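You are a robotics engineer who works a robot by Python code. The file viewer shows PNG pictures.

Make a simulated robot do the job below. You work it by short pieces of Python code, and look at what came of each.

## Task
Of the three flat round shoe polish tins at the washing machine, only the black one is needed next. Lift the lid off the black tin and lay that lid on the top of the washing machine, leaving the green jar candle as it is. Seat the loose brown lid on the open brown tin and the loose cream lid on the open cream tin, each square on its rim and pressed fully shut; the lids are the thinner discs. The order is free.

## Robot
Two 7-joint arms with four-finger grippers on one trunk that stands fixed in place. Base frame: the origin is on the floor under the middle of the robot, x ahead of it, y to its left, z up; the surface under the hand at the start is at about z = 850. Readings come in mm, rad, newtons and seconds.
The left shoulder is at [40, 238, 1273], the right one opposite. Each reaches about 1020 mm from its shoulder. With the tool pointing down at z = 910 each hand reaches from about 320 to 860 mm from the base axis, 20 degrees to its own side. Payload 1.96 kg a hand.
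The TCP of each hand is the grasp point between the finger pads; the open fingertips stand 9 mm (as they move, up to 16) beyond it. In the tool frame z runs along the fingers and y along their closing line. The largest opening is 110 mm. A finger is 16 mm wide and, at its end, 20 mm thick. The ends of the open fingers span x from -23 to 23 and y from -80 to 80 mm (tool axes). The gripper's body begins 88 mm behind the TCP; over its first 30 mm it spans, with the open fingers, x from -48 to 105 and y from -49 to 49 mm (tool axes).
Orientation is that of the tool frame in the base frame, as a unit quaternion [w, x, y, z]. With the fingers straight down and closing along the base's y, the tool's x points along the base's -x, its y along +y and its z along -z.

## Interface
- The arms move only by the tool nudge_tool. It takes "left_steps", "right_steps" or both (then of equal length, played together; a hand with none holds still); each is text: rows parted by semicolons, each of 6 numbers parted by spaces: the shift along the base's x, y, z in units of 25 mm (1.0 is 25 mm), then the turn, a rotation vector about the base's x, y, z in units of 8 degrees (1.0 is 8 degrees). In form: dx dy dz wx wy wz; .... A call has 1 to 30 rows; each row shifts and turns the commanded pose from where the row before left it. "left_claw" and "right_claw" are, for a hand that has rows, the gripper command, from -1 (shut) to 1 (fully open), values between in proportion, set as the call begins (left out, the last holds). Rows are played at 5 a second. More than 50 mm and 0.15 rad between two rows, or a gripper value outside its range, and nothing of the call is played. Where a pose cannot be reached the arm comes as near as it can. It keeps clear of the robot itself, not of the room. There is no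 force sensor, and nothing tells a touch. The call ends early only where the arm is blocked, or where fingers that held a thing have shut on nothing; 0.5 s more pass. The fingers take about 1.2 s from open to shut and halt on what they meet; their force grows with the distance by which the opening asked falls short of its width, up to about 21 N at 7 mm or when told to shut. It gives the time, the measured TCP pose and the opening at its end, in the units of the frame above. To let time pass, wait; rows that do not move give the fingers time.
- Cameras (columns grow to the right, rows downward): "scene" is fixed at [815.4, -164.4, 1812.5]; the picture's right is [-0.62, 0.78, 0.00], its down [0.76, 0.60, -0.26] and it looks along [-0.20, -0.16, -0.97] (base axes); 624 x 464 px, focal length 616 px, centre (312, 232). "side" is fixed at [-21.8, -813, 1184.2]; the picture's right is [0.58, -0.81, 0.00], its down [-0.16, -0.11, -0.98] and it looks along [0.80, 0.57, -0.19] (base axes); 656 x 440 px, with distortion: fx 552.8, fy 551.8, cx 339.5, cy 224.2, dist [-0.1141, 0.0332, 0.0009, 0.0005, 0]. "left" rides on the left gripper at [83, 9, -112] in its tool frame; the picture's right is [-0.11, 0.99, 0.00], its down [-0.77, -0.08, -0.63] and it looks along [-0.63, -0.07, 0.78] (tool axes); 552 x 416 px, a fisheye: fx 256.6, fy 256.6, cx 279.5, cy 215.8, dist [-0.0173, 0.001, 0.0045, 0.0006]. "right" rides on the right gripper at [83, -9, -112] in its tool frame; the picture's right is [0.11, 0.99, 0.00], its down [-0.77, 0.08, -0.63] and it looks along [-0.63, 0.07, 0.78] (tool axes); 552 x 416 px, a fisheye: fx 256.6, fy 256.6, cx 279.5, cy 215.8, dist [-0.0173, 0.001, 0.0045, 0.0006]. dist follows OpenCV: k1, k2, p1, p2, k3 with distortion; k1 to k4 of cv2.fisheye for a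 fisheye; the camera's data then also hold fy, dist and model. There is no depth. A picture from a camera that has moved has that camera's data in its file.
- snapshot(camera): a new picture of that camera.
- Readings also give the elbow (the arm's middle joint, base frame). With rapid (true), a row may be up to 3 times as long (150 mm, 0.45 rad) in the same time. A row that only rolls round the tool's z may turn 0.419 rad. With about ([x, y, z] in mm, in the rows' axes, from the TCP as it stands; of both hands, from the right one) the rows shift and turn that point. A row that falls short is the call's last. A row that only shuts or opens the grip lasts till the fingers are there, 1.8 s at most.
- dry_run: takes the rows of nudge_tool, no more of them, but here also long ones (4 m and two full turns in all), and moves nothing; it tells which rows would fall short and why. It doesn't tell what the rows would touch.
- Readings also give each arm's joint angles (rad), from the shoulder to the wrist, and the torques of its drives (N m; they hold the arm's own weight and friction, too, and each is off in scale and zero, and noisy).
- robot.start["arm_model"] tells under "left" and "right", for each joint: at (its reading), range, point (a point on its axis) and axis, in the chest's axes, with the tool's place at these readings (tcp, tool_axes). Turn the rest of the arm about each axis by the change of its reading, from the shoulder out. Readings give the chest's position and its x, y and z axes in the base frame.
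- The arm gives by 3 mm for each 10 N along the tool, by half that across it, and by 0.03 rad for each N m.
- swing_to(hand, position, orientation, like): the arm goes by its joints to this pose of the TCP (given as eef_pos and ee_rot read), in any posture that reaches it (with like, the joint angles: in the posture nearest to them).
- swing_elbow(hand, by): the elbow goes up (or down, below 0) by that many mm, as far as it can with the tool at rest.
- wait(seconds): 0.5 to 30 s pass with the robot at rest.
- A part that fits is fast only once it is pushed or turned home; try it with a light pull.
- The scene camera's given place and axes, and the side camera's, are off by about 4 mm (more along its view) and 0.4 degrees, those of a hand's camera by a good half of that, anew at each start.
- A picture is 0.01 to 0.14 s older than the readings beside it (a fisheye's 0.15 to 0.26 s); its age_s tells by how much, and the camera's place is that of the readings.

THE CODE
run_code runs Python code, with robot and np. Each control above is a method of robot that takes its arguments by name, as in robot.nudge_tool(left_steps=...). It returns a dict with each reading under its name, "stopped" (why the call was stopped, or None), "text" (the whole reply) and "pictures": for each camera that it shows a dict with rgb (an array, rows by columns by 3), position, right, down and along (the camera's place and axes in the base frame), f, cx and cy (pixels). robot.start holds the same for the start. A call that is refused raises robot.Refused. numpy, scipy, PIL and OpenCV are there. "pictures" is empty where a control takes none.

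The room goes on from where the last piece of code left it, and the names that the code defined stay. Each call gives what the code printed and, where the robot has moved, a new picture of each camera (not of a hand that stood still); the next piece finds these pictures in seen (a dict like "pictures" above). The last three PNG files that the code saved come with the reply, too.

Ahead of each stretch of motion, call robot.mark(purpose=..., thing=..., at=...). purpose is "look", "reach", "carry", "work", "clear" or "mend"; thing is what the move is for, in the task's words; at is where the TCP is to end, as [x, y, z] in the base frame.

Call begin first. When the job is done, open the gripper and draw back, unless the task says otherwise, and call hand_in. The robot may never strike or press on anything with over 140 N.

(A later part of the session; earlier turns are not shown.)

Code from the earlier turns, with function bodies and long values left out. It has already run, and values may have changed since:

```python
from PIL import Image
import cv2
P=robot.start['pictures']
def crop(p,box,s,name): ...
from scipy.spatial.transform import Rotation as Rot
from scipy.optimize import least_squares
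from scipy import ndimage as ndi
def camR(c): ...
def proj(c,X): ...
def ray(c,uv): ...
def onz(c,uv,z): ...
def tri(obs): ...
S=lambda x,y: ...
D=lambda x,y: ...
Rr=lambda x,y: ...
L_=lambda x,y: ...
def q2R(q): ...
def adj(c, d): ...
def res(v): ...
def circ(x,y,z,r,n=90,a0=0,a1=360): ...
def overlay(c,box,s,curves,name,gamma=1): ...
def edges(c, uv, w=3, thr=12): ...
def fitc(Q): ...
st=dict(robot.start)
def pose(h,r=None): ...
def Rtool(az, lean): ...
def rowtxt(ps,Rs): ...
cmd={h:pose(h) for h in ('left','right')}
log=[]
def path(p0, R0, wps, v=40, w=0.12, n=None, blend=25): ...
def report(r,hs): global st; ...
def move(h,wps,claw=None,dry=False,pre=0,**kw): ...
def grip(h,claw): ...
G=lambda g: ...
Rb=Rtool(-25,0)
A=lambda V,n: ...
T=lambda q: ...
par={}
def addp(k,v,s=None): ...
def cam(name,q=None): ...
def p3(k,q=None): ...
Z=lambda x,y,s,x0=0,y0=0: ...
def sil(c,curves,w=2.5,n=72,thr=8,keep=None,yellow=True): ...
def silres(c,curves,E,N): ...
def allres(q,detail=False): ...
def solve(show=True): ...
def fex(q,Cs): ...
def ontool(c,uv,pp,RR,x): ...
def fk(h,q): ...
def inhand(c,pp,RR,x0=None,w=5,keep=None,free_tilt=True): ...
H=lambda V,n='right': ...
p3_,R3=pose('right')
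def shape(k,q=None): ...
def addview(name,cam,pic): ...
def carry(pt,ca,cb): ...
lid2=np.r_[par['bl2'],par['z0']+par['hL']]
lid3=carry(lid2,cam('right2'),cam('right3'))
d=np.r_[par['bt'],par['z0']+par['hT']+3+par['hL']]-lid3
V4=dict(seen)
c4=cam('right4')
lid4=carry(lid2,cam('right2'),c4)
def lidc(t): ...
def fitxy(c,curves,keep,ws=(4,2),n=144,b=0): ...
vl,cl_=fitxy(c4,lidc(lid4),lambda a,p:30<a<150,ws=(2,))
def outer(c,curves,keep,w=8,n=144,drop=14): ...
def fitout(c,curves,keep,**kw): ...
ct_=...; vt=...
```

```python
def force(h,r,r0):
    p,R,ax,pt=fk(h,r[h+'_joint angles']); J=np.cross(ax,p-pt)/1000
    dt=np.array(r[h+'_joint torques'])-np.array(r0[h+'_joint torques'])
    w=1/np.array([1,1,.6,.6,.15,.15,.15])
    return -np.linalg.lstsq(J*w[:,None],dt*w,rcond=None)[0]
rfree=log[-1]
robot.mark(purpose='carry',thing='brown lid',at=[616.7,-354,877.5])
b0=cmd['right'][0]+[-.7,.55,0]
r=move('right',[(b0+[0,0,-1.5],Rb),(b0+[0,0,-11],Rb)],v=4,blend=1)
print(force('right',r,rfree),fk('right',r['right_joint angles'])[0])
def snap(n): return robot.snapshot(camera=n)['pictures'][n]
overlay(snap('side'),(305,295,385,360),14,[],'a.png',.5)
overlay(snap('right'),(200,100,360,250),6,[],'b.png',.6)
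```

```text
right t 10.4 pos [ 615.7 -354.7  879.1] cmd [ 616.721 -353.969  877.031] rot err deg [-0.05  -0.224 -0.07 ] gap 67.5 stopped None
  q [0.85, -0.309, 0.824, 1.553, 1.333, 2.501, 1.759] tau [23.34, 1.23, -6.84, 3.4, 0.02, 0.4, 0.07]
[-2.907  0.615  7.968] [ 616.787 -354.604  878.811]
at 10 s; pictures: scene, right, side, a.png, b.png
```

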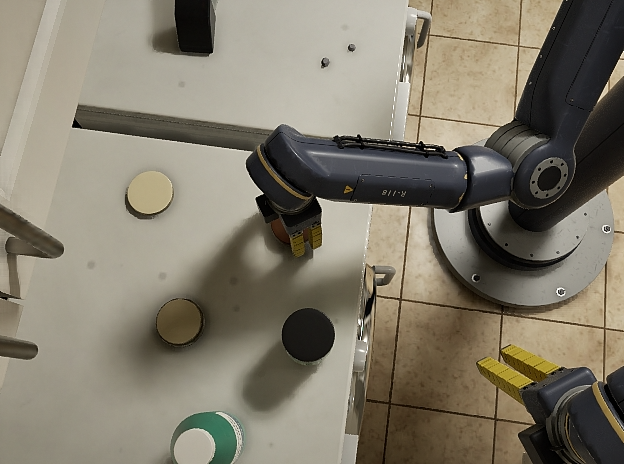

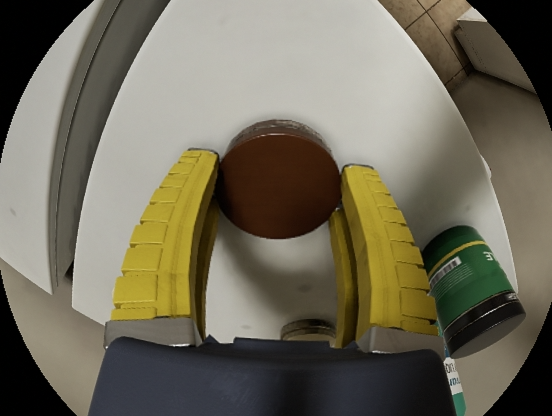

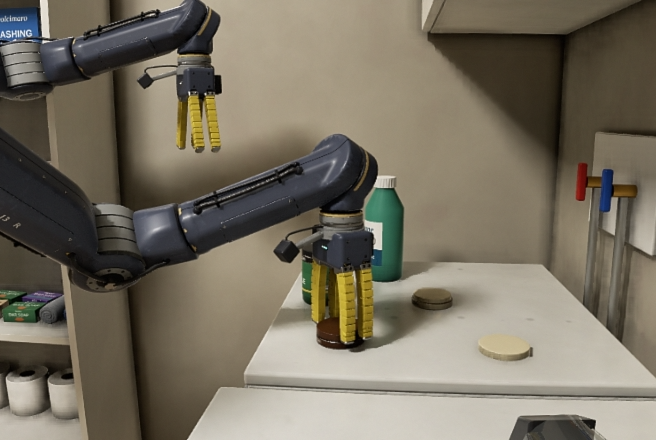

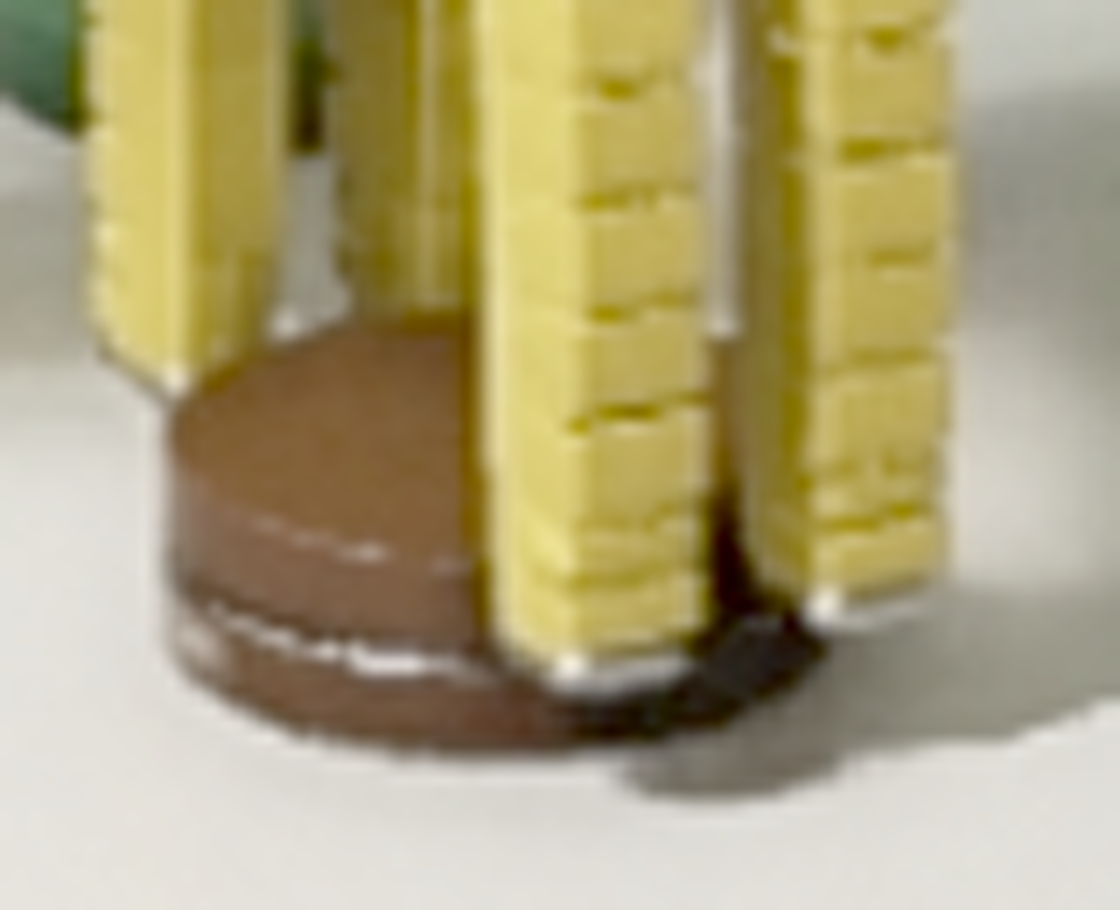

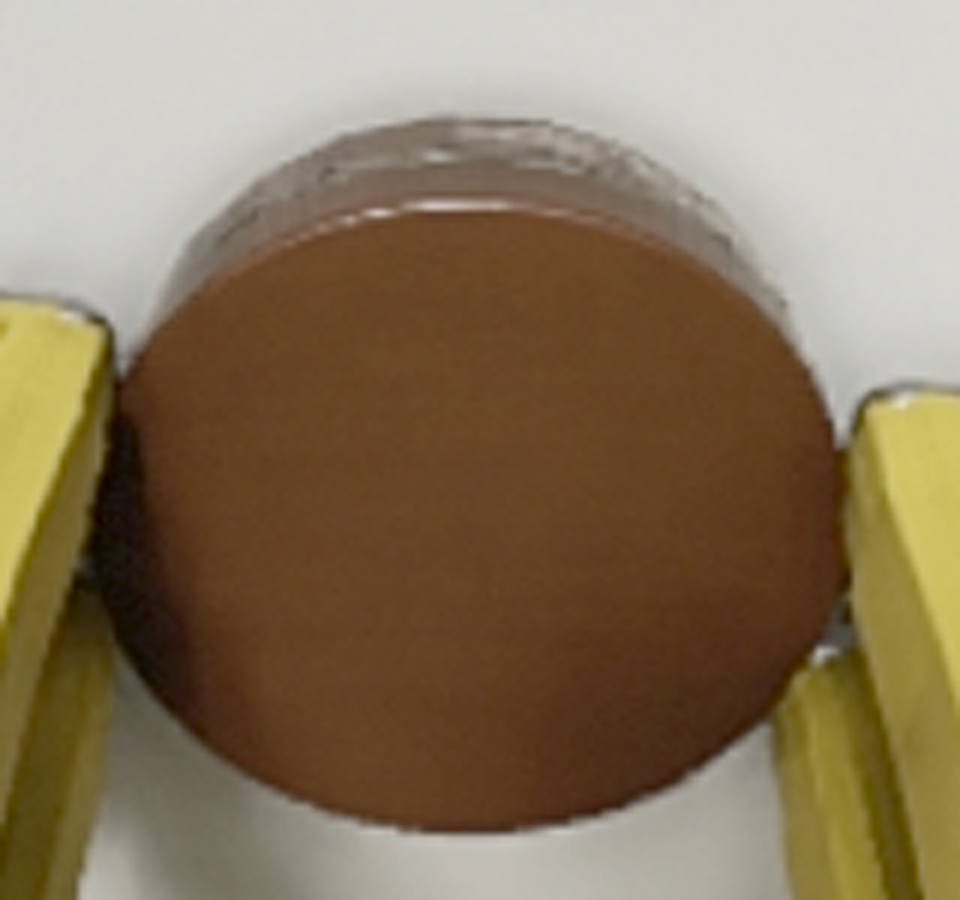

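```python
V5=dict(seen)
robot.mark(purpose='work',thing='brown lid',at=[616.7,-354,877])
r=move('right',[(b0+[0,0,-18.5],Rb)],v=4)
print(force('right',r,rfree),fk('right',r['right_joint angles'])[0])
overlay(snap('side'),(305,295,385,360),14,[],'a.png',.5)
overlay(snap('right'),(200,100,360,250),6,[],'b.png',.6)
```

```text
right t 11.4 pos [ 617.3 -354.7  875.4] cmd [ 616.721 -353.969  869.531] rot err deg [-0.248 -0.062 -0.294] gap 70.1 stopped None
  q [0.84, -0.302, 0.812, 1.545, 1.351, 2.494, 1.782] tau [20.9, 0.28, -5.87, 2.28, 0.26, 0.38, -0.15]
[-4.528  0.853 13.079] [ 617.602 -355.562  874.809]
at 11 s; pictures: scene, right, side, a.png, b.png
```

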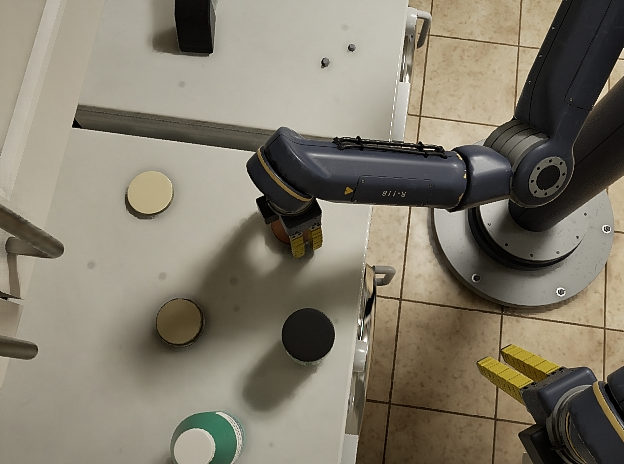

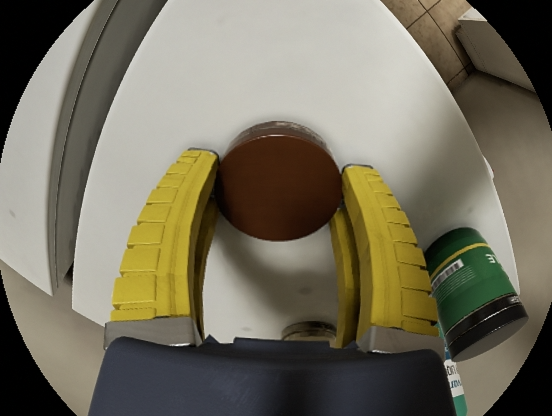

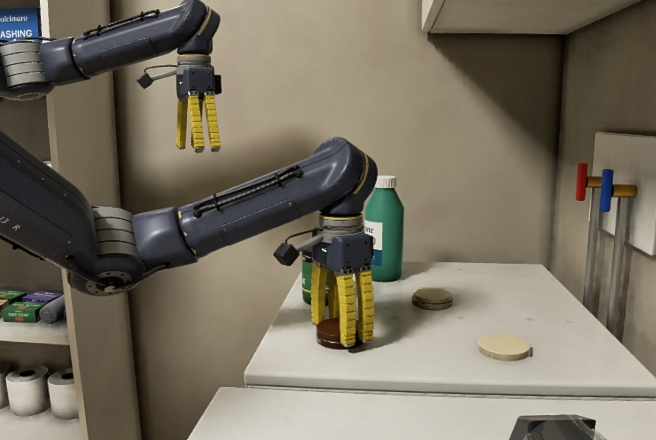

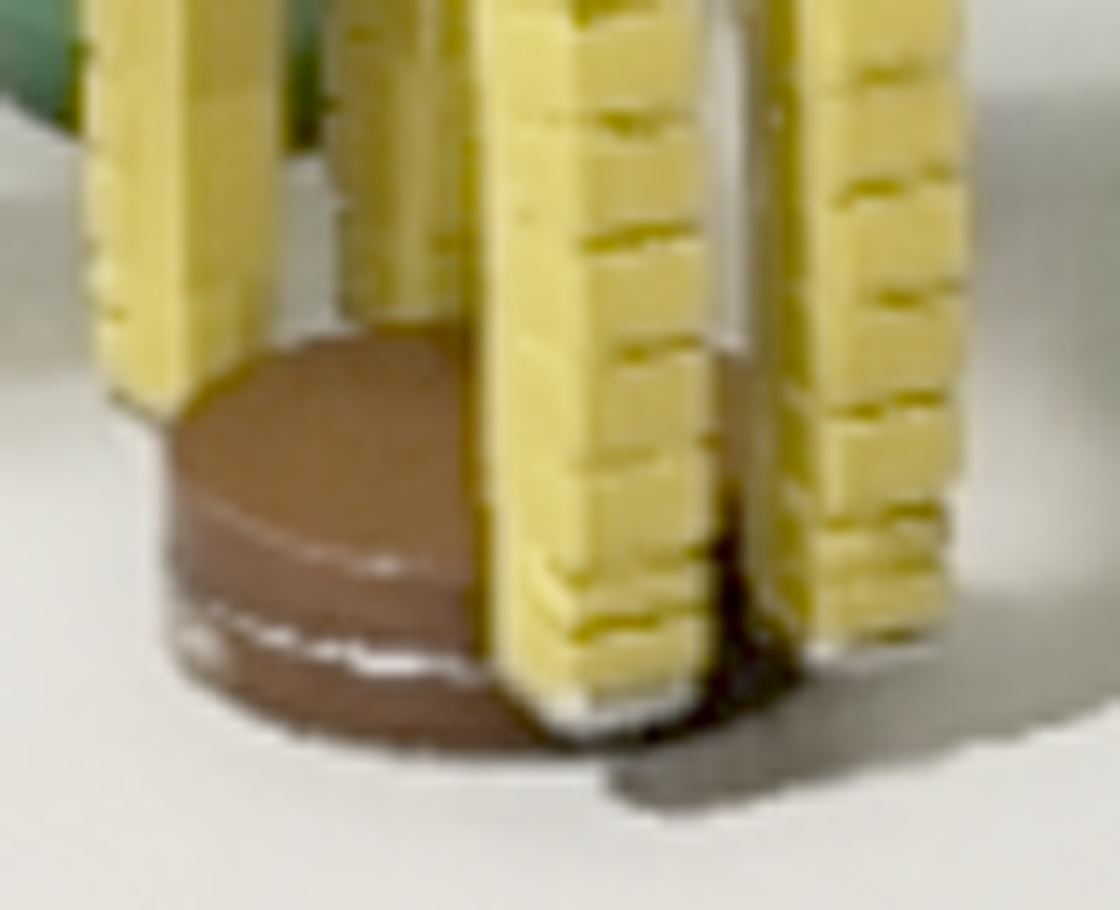

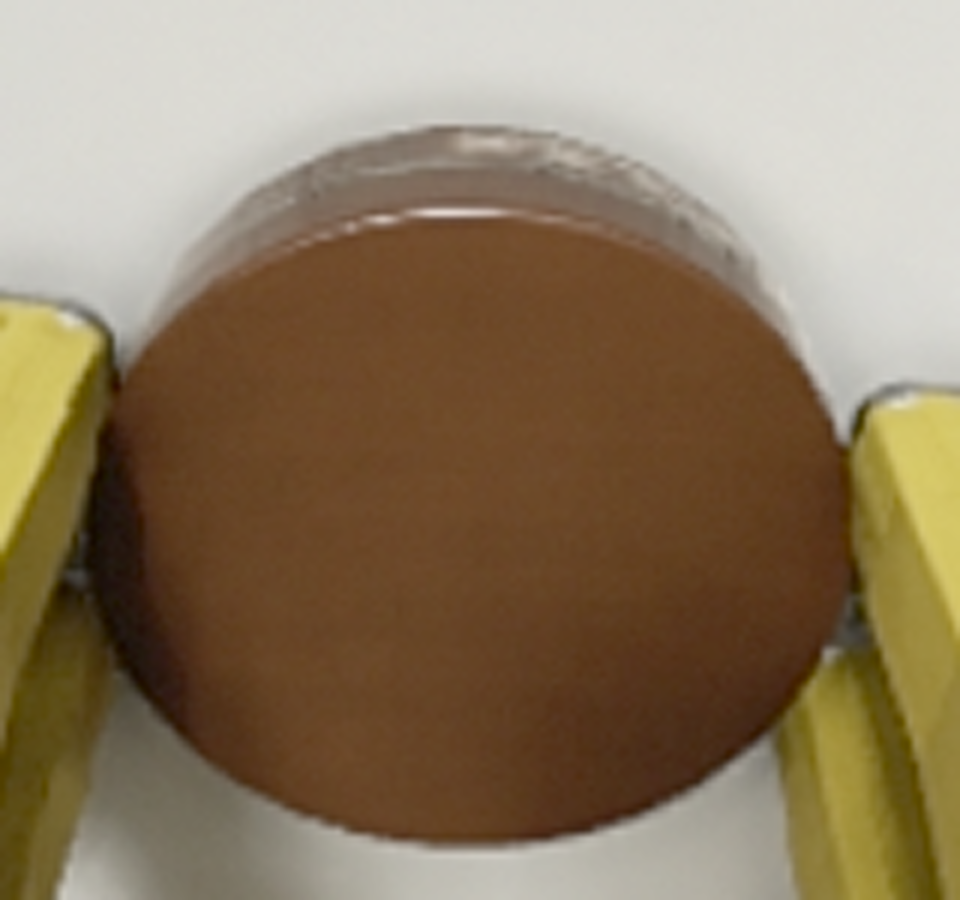

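```python
V6=dict(seen)
def unwrap(c,x,y,r,z0,z1,a0,a1,s=20,W=900,gamma=.55):
    zs=np.arange(z1,z0,-1/s); a=np.radians(np.linspace(a0,a1,W))
    Pn=np.stack(np.broadcast_arrays(x+r*np.cos(a)[None],y+r*np.sin(a)[None],zs[:,None]),-1)
    uv=proj(c,Pn.reshape(-1,3)).reshape(len(zs),W,2).astype(np.float32)
    im=cv2.remap((255*(c['rgb']/255.)**gamma).astype(np.uint8),uv[...,0],uv[...,1],cv2.INTER_CUBIC)
    for i,z in enumerate(np.arange(z0,z1+.01,1)):
        yy=int((z1-z)*s); cv2.line(im,(0,yy),(30 if i%5==0 else 12,yy),(255,0,0),1); cv2.line(im,(W//2-4,yy),(W//2+(12 if i%5==0 else 4),yy),(255,0,0),1)
    return im
z0=par['z0'][0]; zk=z0+par['hK'][0]
az=lambda c,xy:np.degrees(np.arctan2(*(c['position'][:2]-xy)[::-1]))
ims=[]
for V in (V5,V6):
    c=H(V,'side'); a=az(c,par['bt']); ims.append(unwrap(c,*par['bt'],36.7,z0-5,z0+28,a-70,a+10,W=380))
for c in (H(V6,'side'),H(V6)):
    a=az(c,par['k']); ims.append(unwrap(H(P,'side') if c['f']>500 else c,*par['k'],36.7,zk-26,zk+7,a-50,a+30,W=380))
Image.fromarray(np.hstack([i[:660] for i in ims])).save('a.png')
def topz(c,xy,z,keep,w=2.5,r=36.6):
    E,N=sil(c,[circ(*xy,z,r,360)],w=w,n=720,keep=keep,yellow=False)
    s=least_squares(lambda v:silres(c,[circ(*xy,v[0],r,360)],E,N),[z],loss='soft_l1',f_scale=.1); return s.x[0],len(E)
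for V in (V4,V5,V6): print(topz(H(V,'side'),par['bt'],z0+(31 if V is V4 else 22),lambda a,p:180<a<360 and 325<p[0]<336),z0)
overlay(H(V6),(420,215,540,370),8,[],'b.png',.55)
```

```text
(np.float64(878.860523397281), 19) 847.7214812813304
(np.float64(870.955259156073), 24) 847.7214812813304
(np.float64(869.7116299994101), 26) 847.7214812813304
at 11 s; pictures: a.png, b.png
```

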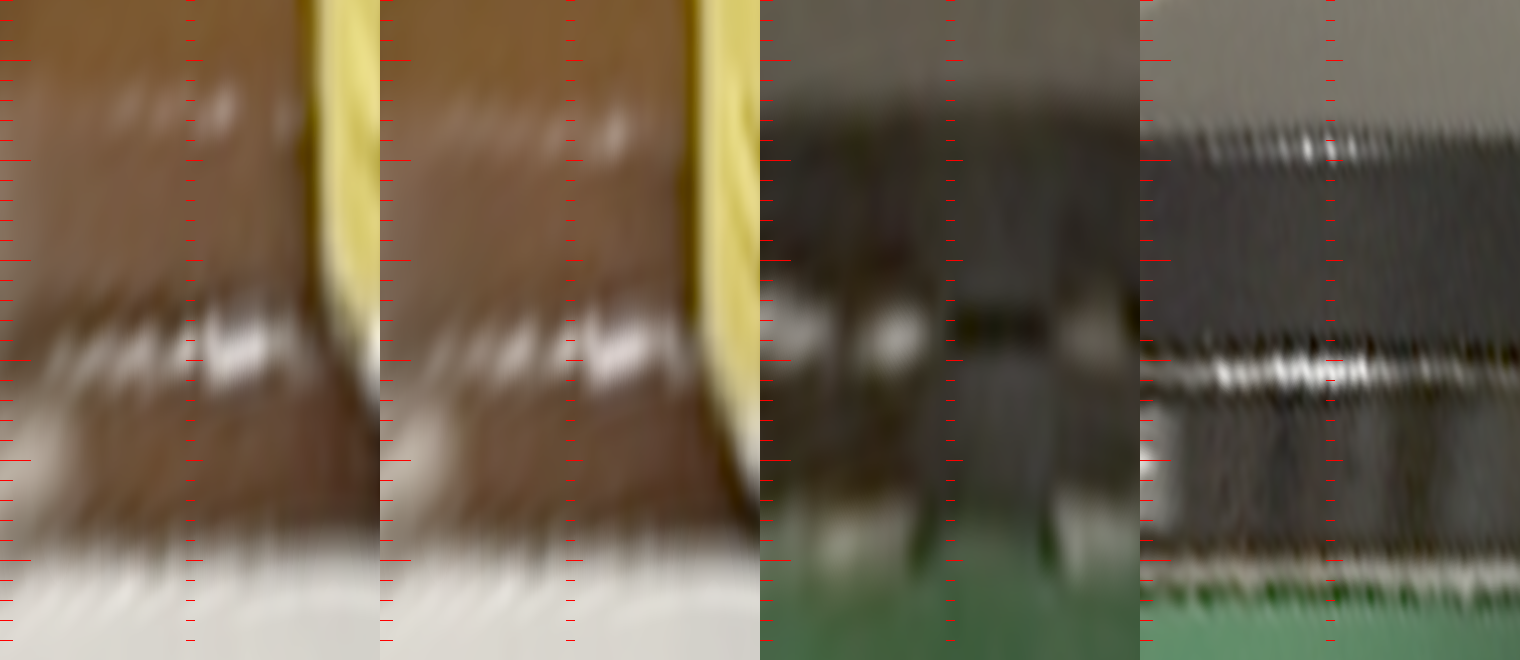

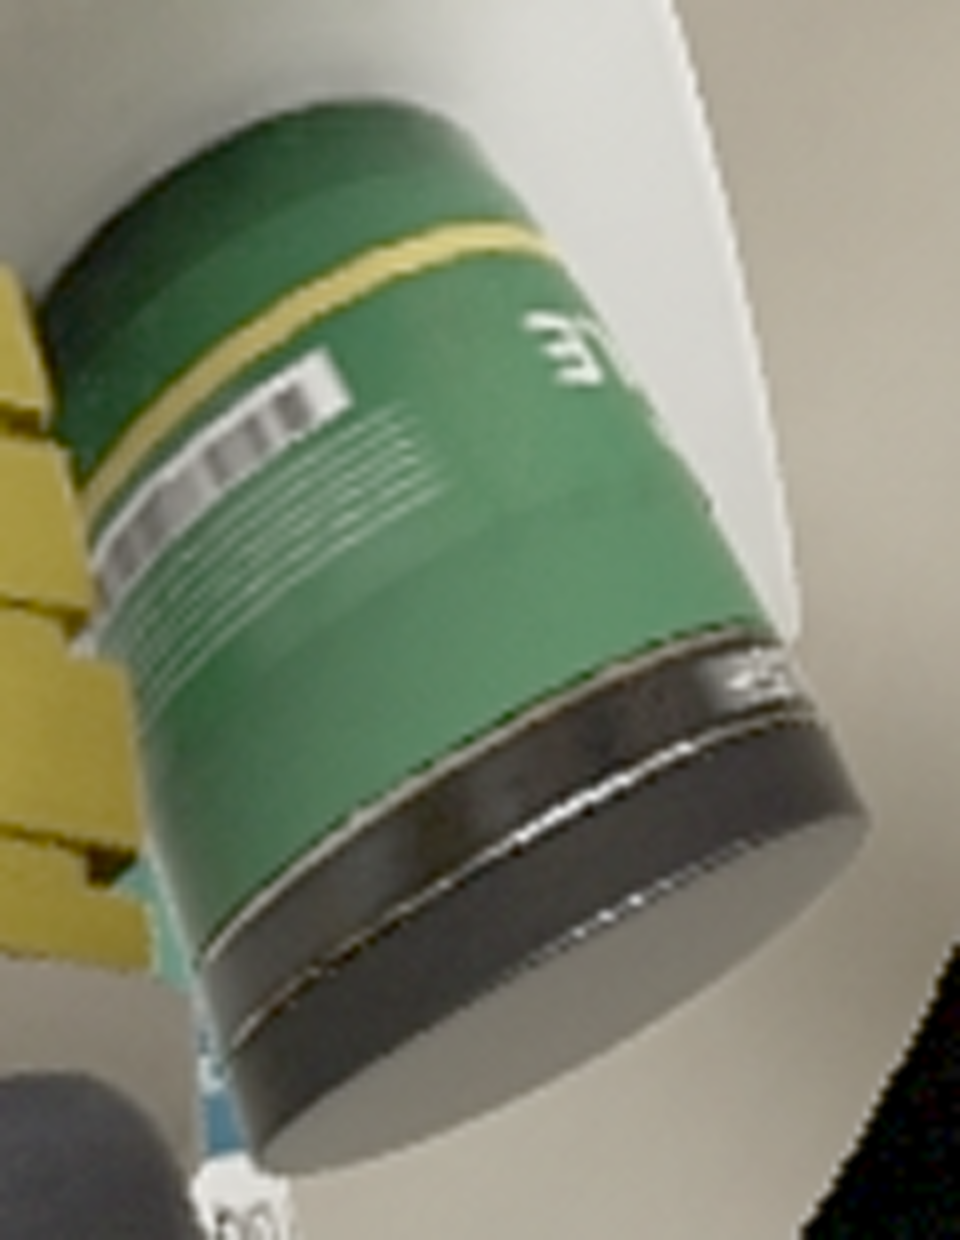

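```python
robot.mark(purpose='work',thing='brown lid',at=[616.7,-354,882])
r=move('right',[(b0+[0,0,-6],Rb)],v=6)
print(force('right',r,rfree),fk('right',r['right_joint angles'])[0])
V7={n:snap(n) for n in('side','right')}
overlay(V7['side'],(305,295,385,360),14,[],'a.png',.5)
overlay(V7['right'],(200,100,360,250),6,[],'b.png',.6)
ims=[]
for V in (V5,V6,V7):
    c=H(V,'side'); a=az(c,par['bt']); ims.append(unwrap(c,*par['bt'],36.7,z0-5,z0+30,a-70,a+10,W=380))
Image.fromarray(np.hstack(ims)).save('c.png')
```

```text
right t 12.7 pos [ 616.8 -353.8  881.2] cmd [ 616.721 -353.969  882.031] rot err deg [-0.137 -0.087 -0.07 ] gap 67.2 stopped None
  q [0.855, -0.312, 0.827, 1.557, 1.323, 2.505, 1.752] tau [28.31, 1.71, -8.88, 5.52, -0.31, 0.4, 0.06]
[-0.315 -0.04  -1.882] [ 616.749 -354.256  881.601]
at 13 s; pictures: scene, right, side, a.png, b.png, c.png
```

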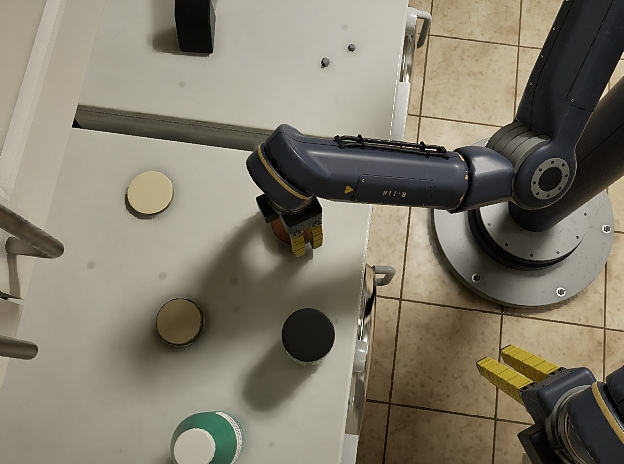

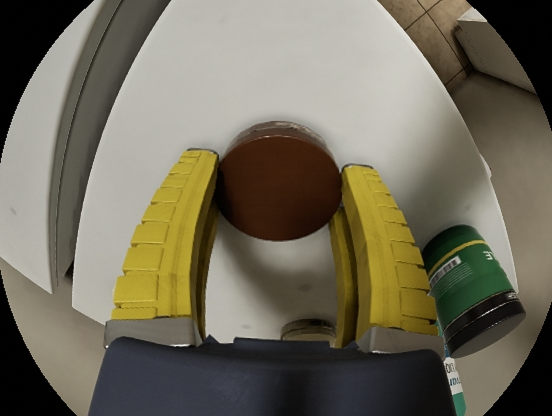

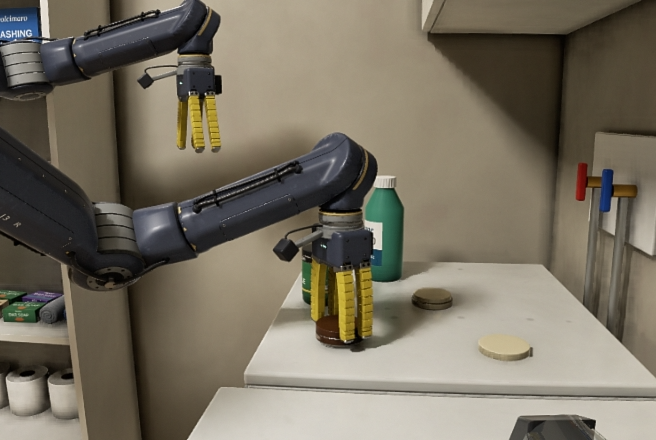

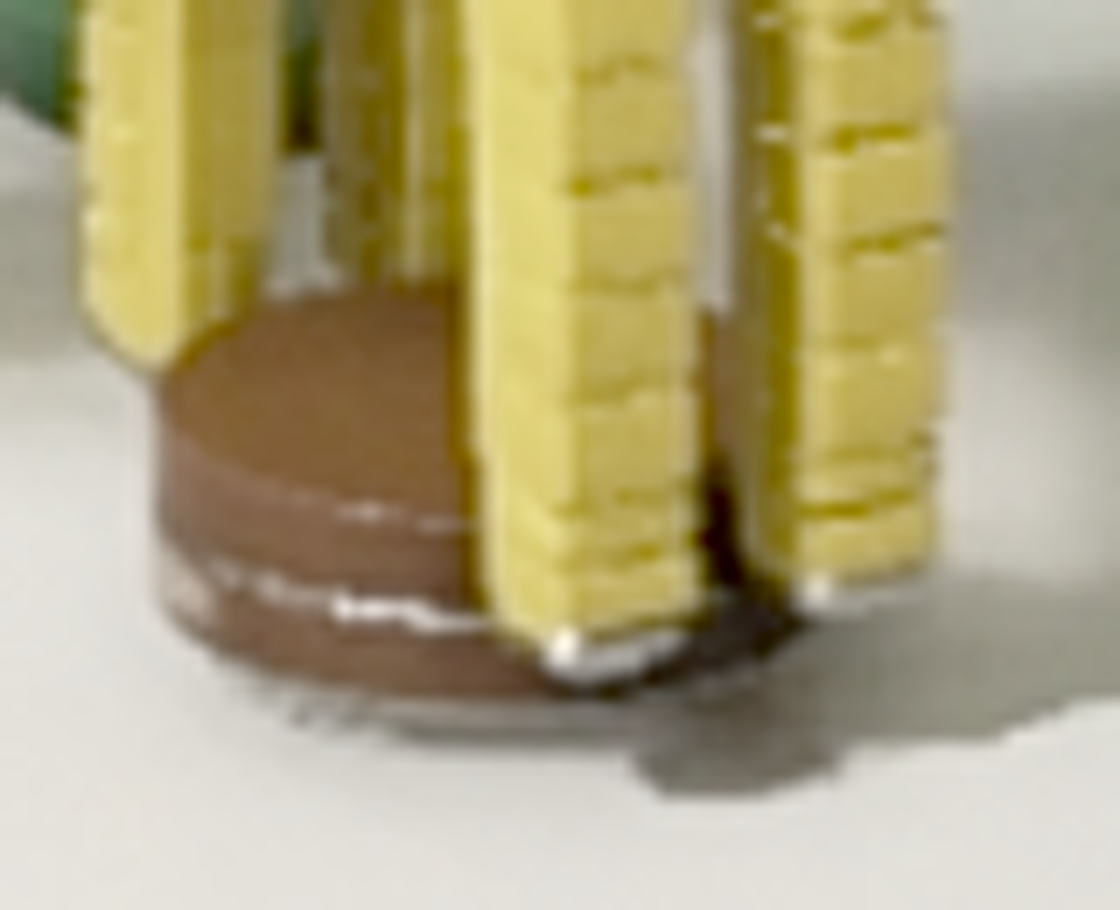

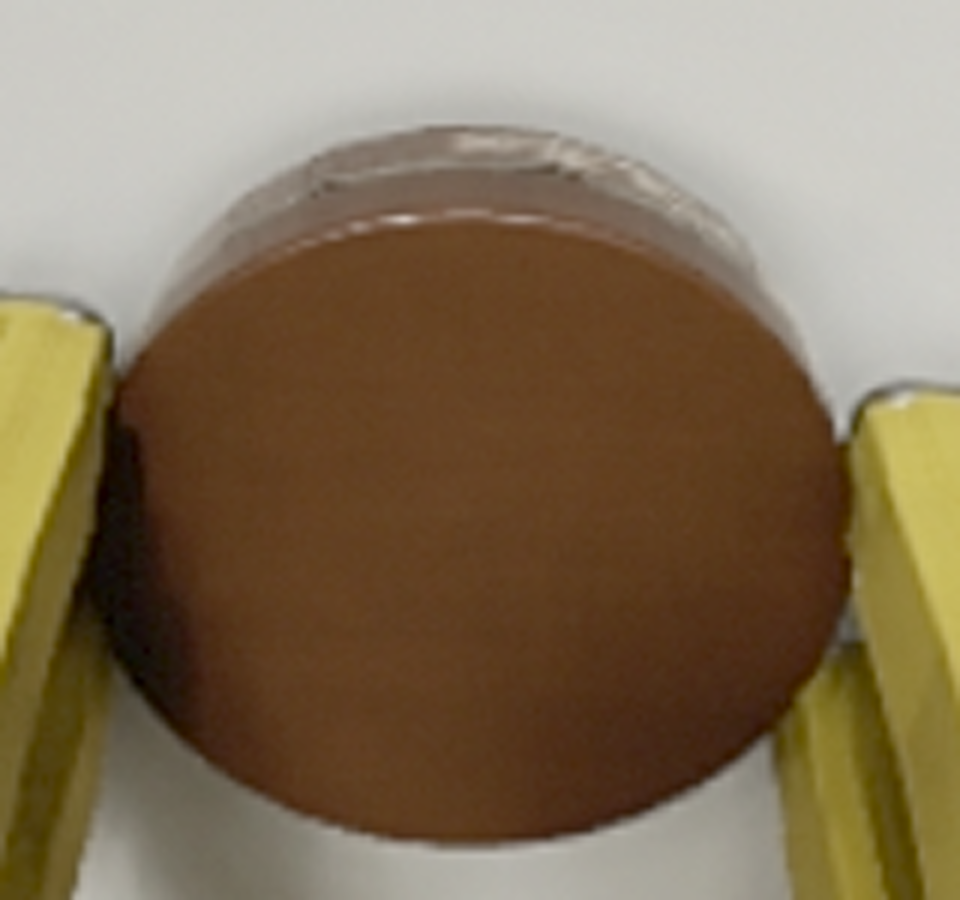

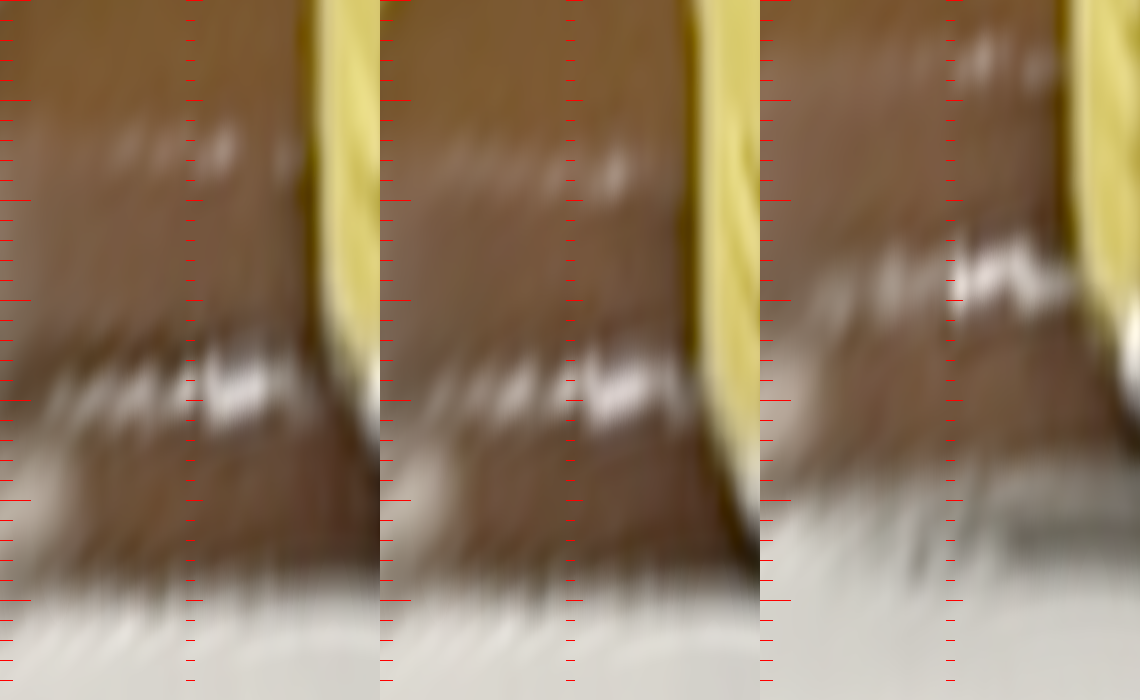

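```python
robot.mark(purpose='work',thing='brown lid',at=[616.7,-354,875])
r=move('right',[(b0+[0,0,-13.5],Rb)],v=5)
robot.mark(purpose='clear',thing='brown lid',at=[616.7,-354,905])
r=grip('right',G(86))
Rc=Rtool(-14,20); hd=np.array([np.cos(np.radians(-14)),np.sin(np.radians(-14)),0])
gc=np.r_[par['cl'],871]+10.5*hd; print(gc)
wp=[((616.7,-354,908),Rb),(gc+[0,0,30]-6*hd,Rc)]
move('right',wp+[(gc,Rc),(np.r_[par['ct'],900]+10.5*hd,Rc),(np.r_[par['ct'],868]+10.5*hd,Rc)],dry=True)
robot.mark(purpose='reach',thing='cream lid',at=list(gc))
r=move('right',wp,v=35,blend=15)
```

```text
right t 13.7 pos [ 616.8 -353.4  875.2] cmd [ 616.721 -353.969  874.531] rot err deg [-0.186 -0.311 -0.182] gap 68.1 stopped None
  q [0.84, -0.307, 0.815, 1.555, 1.347, 2.496, 1.772] tau [25.02, 1.34, -7.74, 3.42, -0.34, 0.12, 0.01]
right t 14.5 pos [ 615.9 -353.8  874. ] cmd [ 616.721 -353.969  874.531] rot err deg [ 0.     0.    -0.182] gap 86.9 stopped None
  q [0.84, -0.305, 0.817, 1.548, 1.349, 2.498, 1.773] tau [27.4, 2.23, -7.79, 4.11, -0.29, 0.44, -0.06]
[ 731.581 -575.336  871.   ]
17 every row is in reach
right t 17.0 pos [ 725.  -574.7  899.8] cmd [ 725.759 -573.884  901.   ] rot err deg [0.051 0.272 0.007] gap 86.9 stopped None
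  q [0.981, 0.113, 0.874, 1.1, 2.065, 1.892, 1.944] tau [28.62, 7.53, -6.76, 6.14, 0.08, 0.14, -0.12]
at 17 s; pictures: scene, right, side
```

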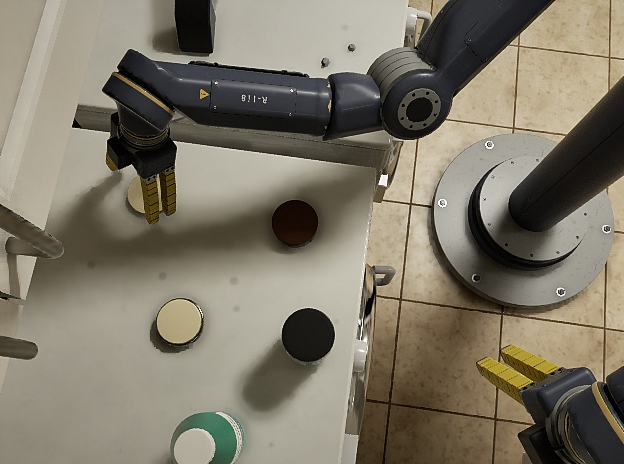

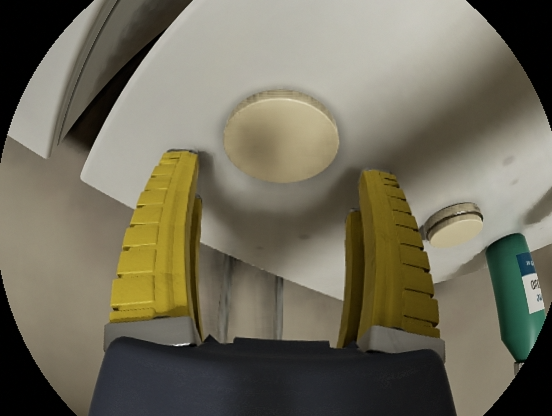

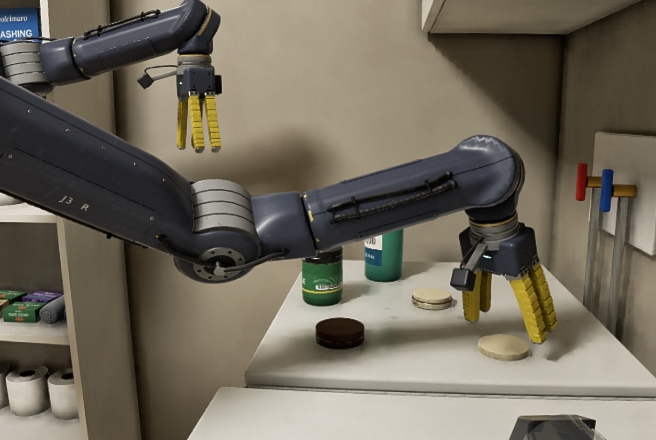

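```python
V8=dict(seen); p8,R8=pose('right')
def chroma(c,k=600):
    im=c['rgb'].astype(float); ch=(im[...,0]-im[...,2])/(im[...,0]+im[...,2]+10)
    c2=dict(c); c2['rgb']=np.repeat(np.clip(ch*k+30,0,255)[...,None],3,2); return c2
def tcpcam(c,h='right'):
    # TCP pose as implied by the (unadjusted) camera data
    Rct=Rot.from_rotvec([31.73,28.52,-80.37],degrees=True).as_matrix()
    R=camR(c).T@Rct; return c['position']-R@np.array([83.3,-7.8,-111.7]),R
print(tcpcam(V8['right'])[0],fk('right',st['right_joint angles'])[0],p8)
c8=H(V8)
v,cv_=fitxy(chroma(c8),shape('cl'),None,ws=(6,2.5))
print(par['cl']+v)
v2,cv2_=inhand(chroma(c8),p8,R8,np.r_[par['cl']+v,z0+9.5],w=2.5,free_tilt=False)
overlay(c8,(200,70,360,200),8,cv_,'a.png',1)
overlay(H(V8,'side'),(450,280,570,370),10,shape('cl'),'b.png',1)
ims=[]
for V in (V6,V8):
    c=H(V,'side'); a=az(c,par['bt']); ims.append(unwrap(c,*(par['bt']+[-1.5,.8]),36.7,z0-5,z0+30,a-70,a+70,W=600))
Image.fromarray(np.hstack(ims)).save('c.png')
```

```text
[ 725.595 -575.599  899.9  ] [ 725.754 -574.459  900.194] [ 725.  -574.7  899.8]
shift [ 2.665 -2.794] 144 0.5637681968120489
[ 724.058 -575.589]
top centre [ 723.504 -575.159  858.076] tilt deg [ 0.003 -0.001] in tool [15.343 -0.796 38.824] 72 0.1717428444221622
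at 17 s; pictures: a.png, b.png, c.png
```

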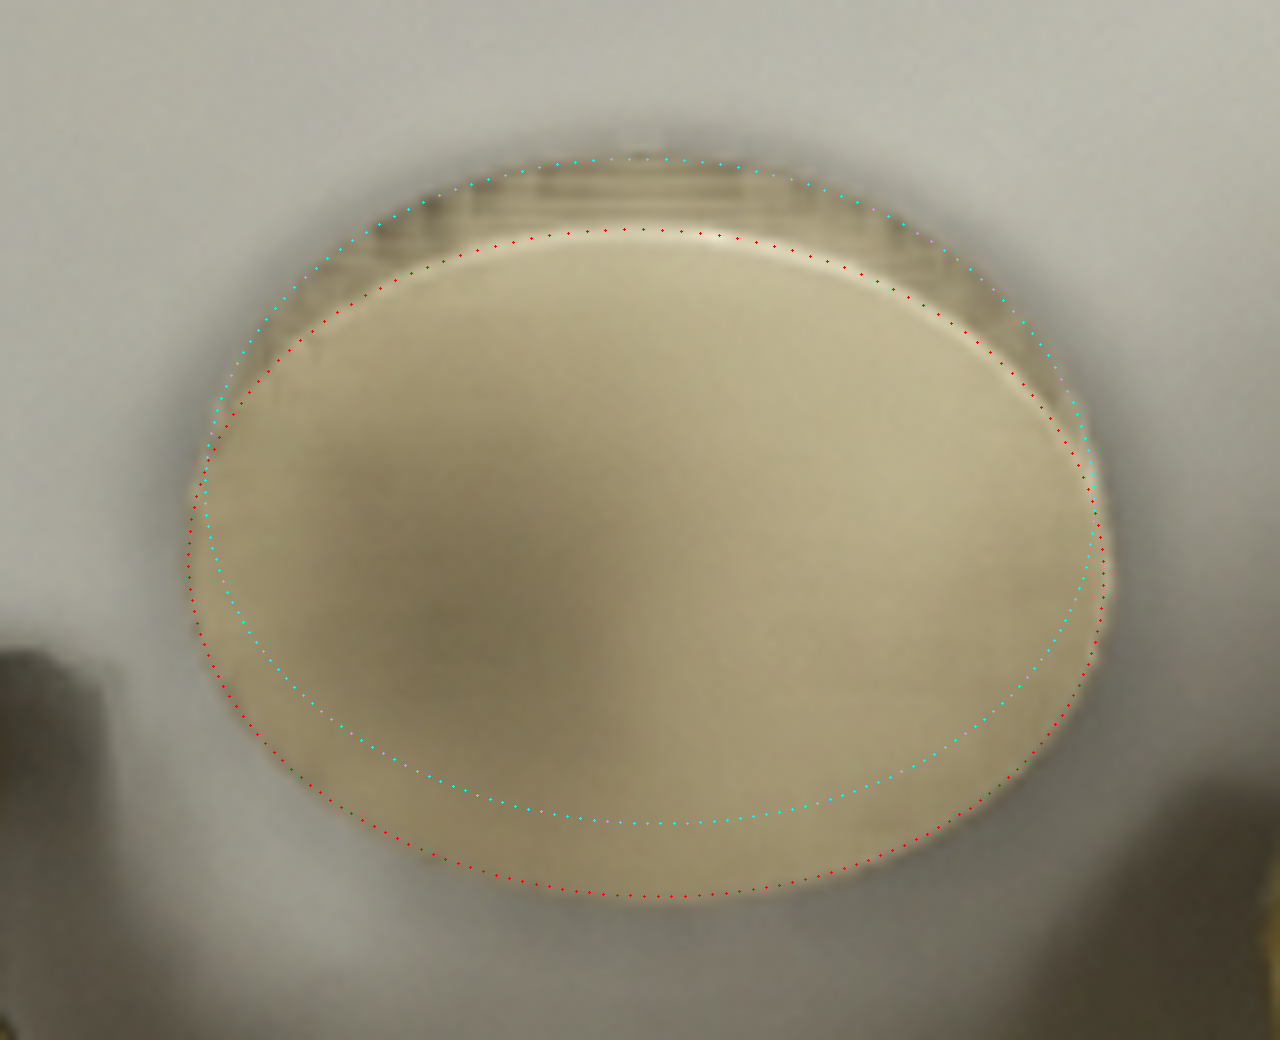

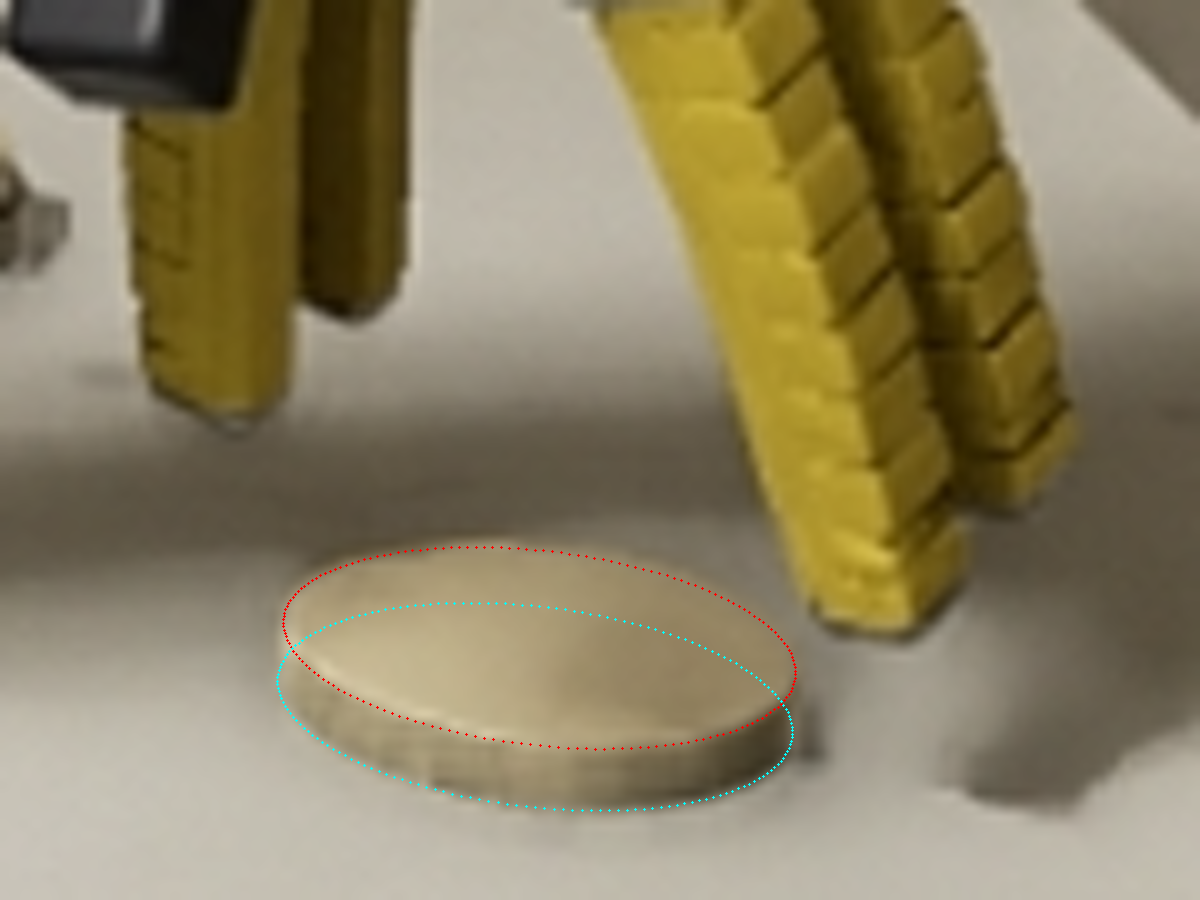

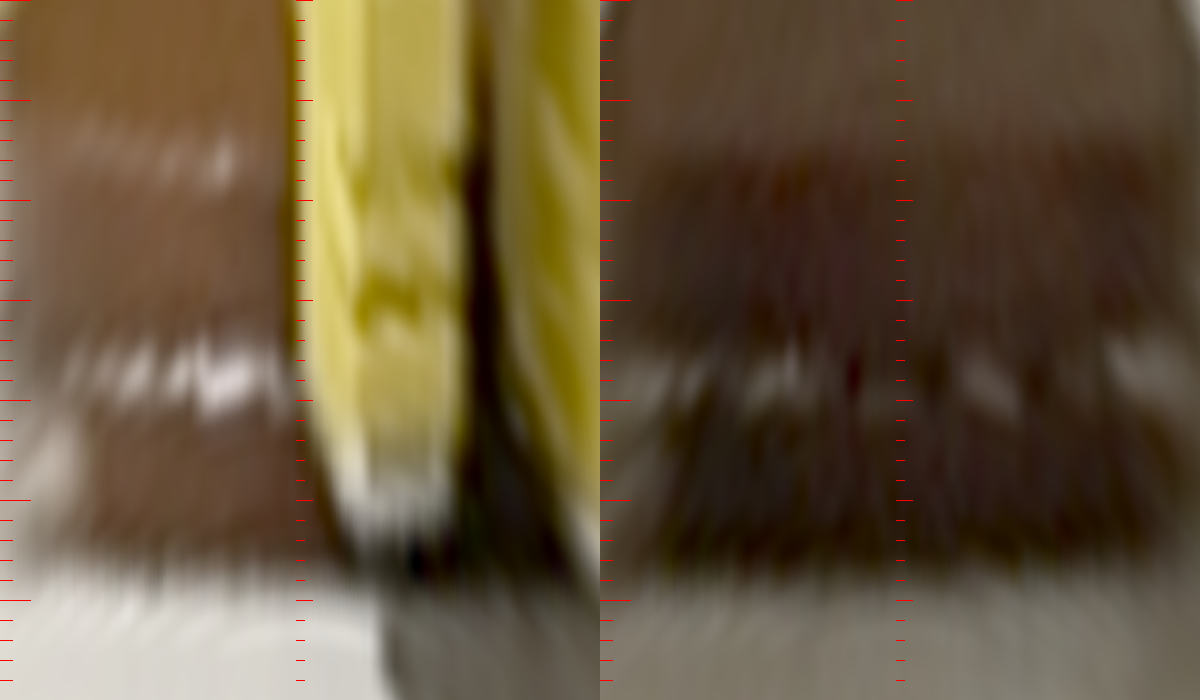

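```python
gc=np.array([733.4,-576.3,871.8])
robot.mark(purpose='reach',thing='cream lid',at=list(gc))
r=move('right',[(gc,Rc)],v=14); ra=r
r=grip('right',G(60))
print(fk('right',ra['right_joint angles'])[0],fk('right',r['right_joint angles'])[0],force('right',r,ra))
V9={n:snap(n) for n in('side','right','scene')}
overlay(V9['side'],(450,290,570,380),10,[],'a.png',.8)
overlay(V9['right'],(160,80,400,270),6,[],'b.png',.8)
```

```text
right t 18.4 pos [ 731.6 -577.6  870.7] cmd [ 733.4 -576.3  871.8] rot err deg [0.038 0.16  0.009] gap 86.9 stopped None
  q [0.977, 0.124, 0.904, 1.016, 2.114, 1.775, 2.007] tau [29.64, 7.46, -6.72, 6.11, 0.0, 0.06, -0.09]
right t 19.1 pos [ 732.6 -578.2  873.1] cmd [ 733.4 -576.3  871.8] rot err deg [0.038 0.16  0.009] gap 70.8 stopped None
  q [0.977, 0.124, 0.904, 1.019, 2.114, 1.778, 2.005] tau [28.97, 7.9, -7.18, 5.13, -0.18, 0.15, 0.04]
[ 732.656 -577.368  871.383] [ 732.406 -577.638  872.277] [ 0.709 -0.135  0.978]
at 19 s; pictures: scene, right, side, a.png, b.png
```

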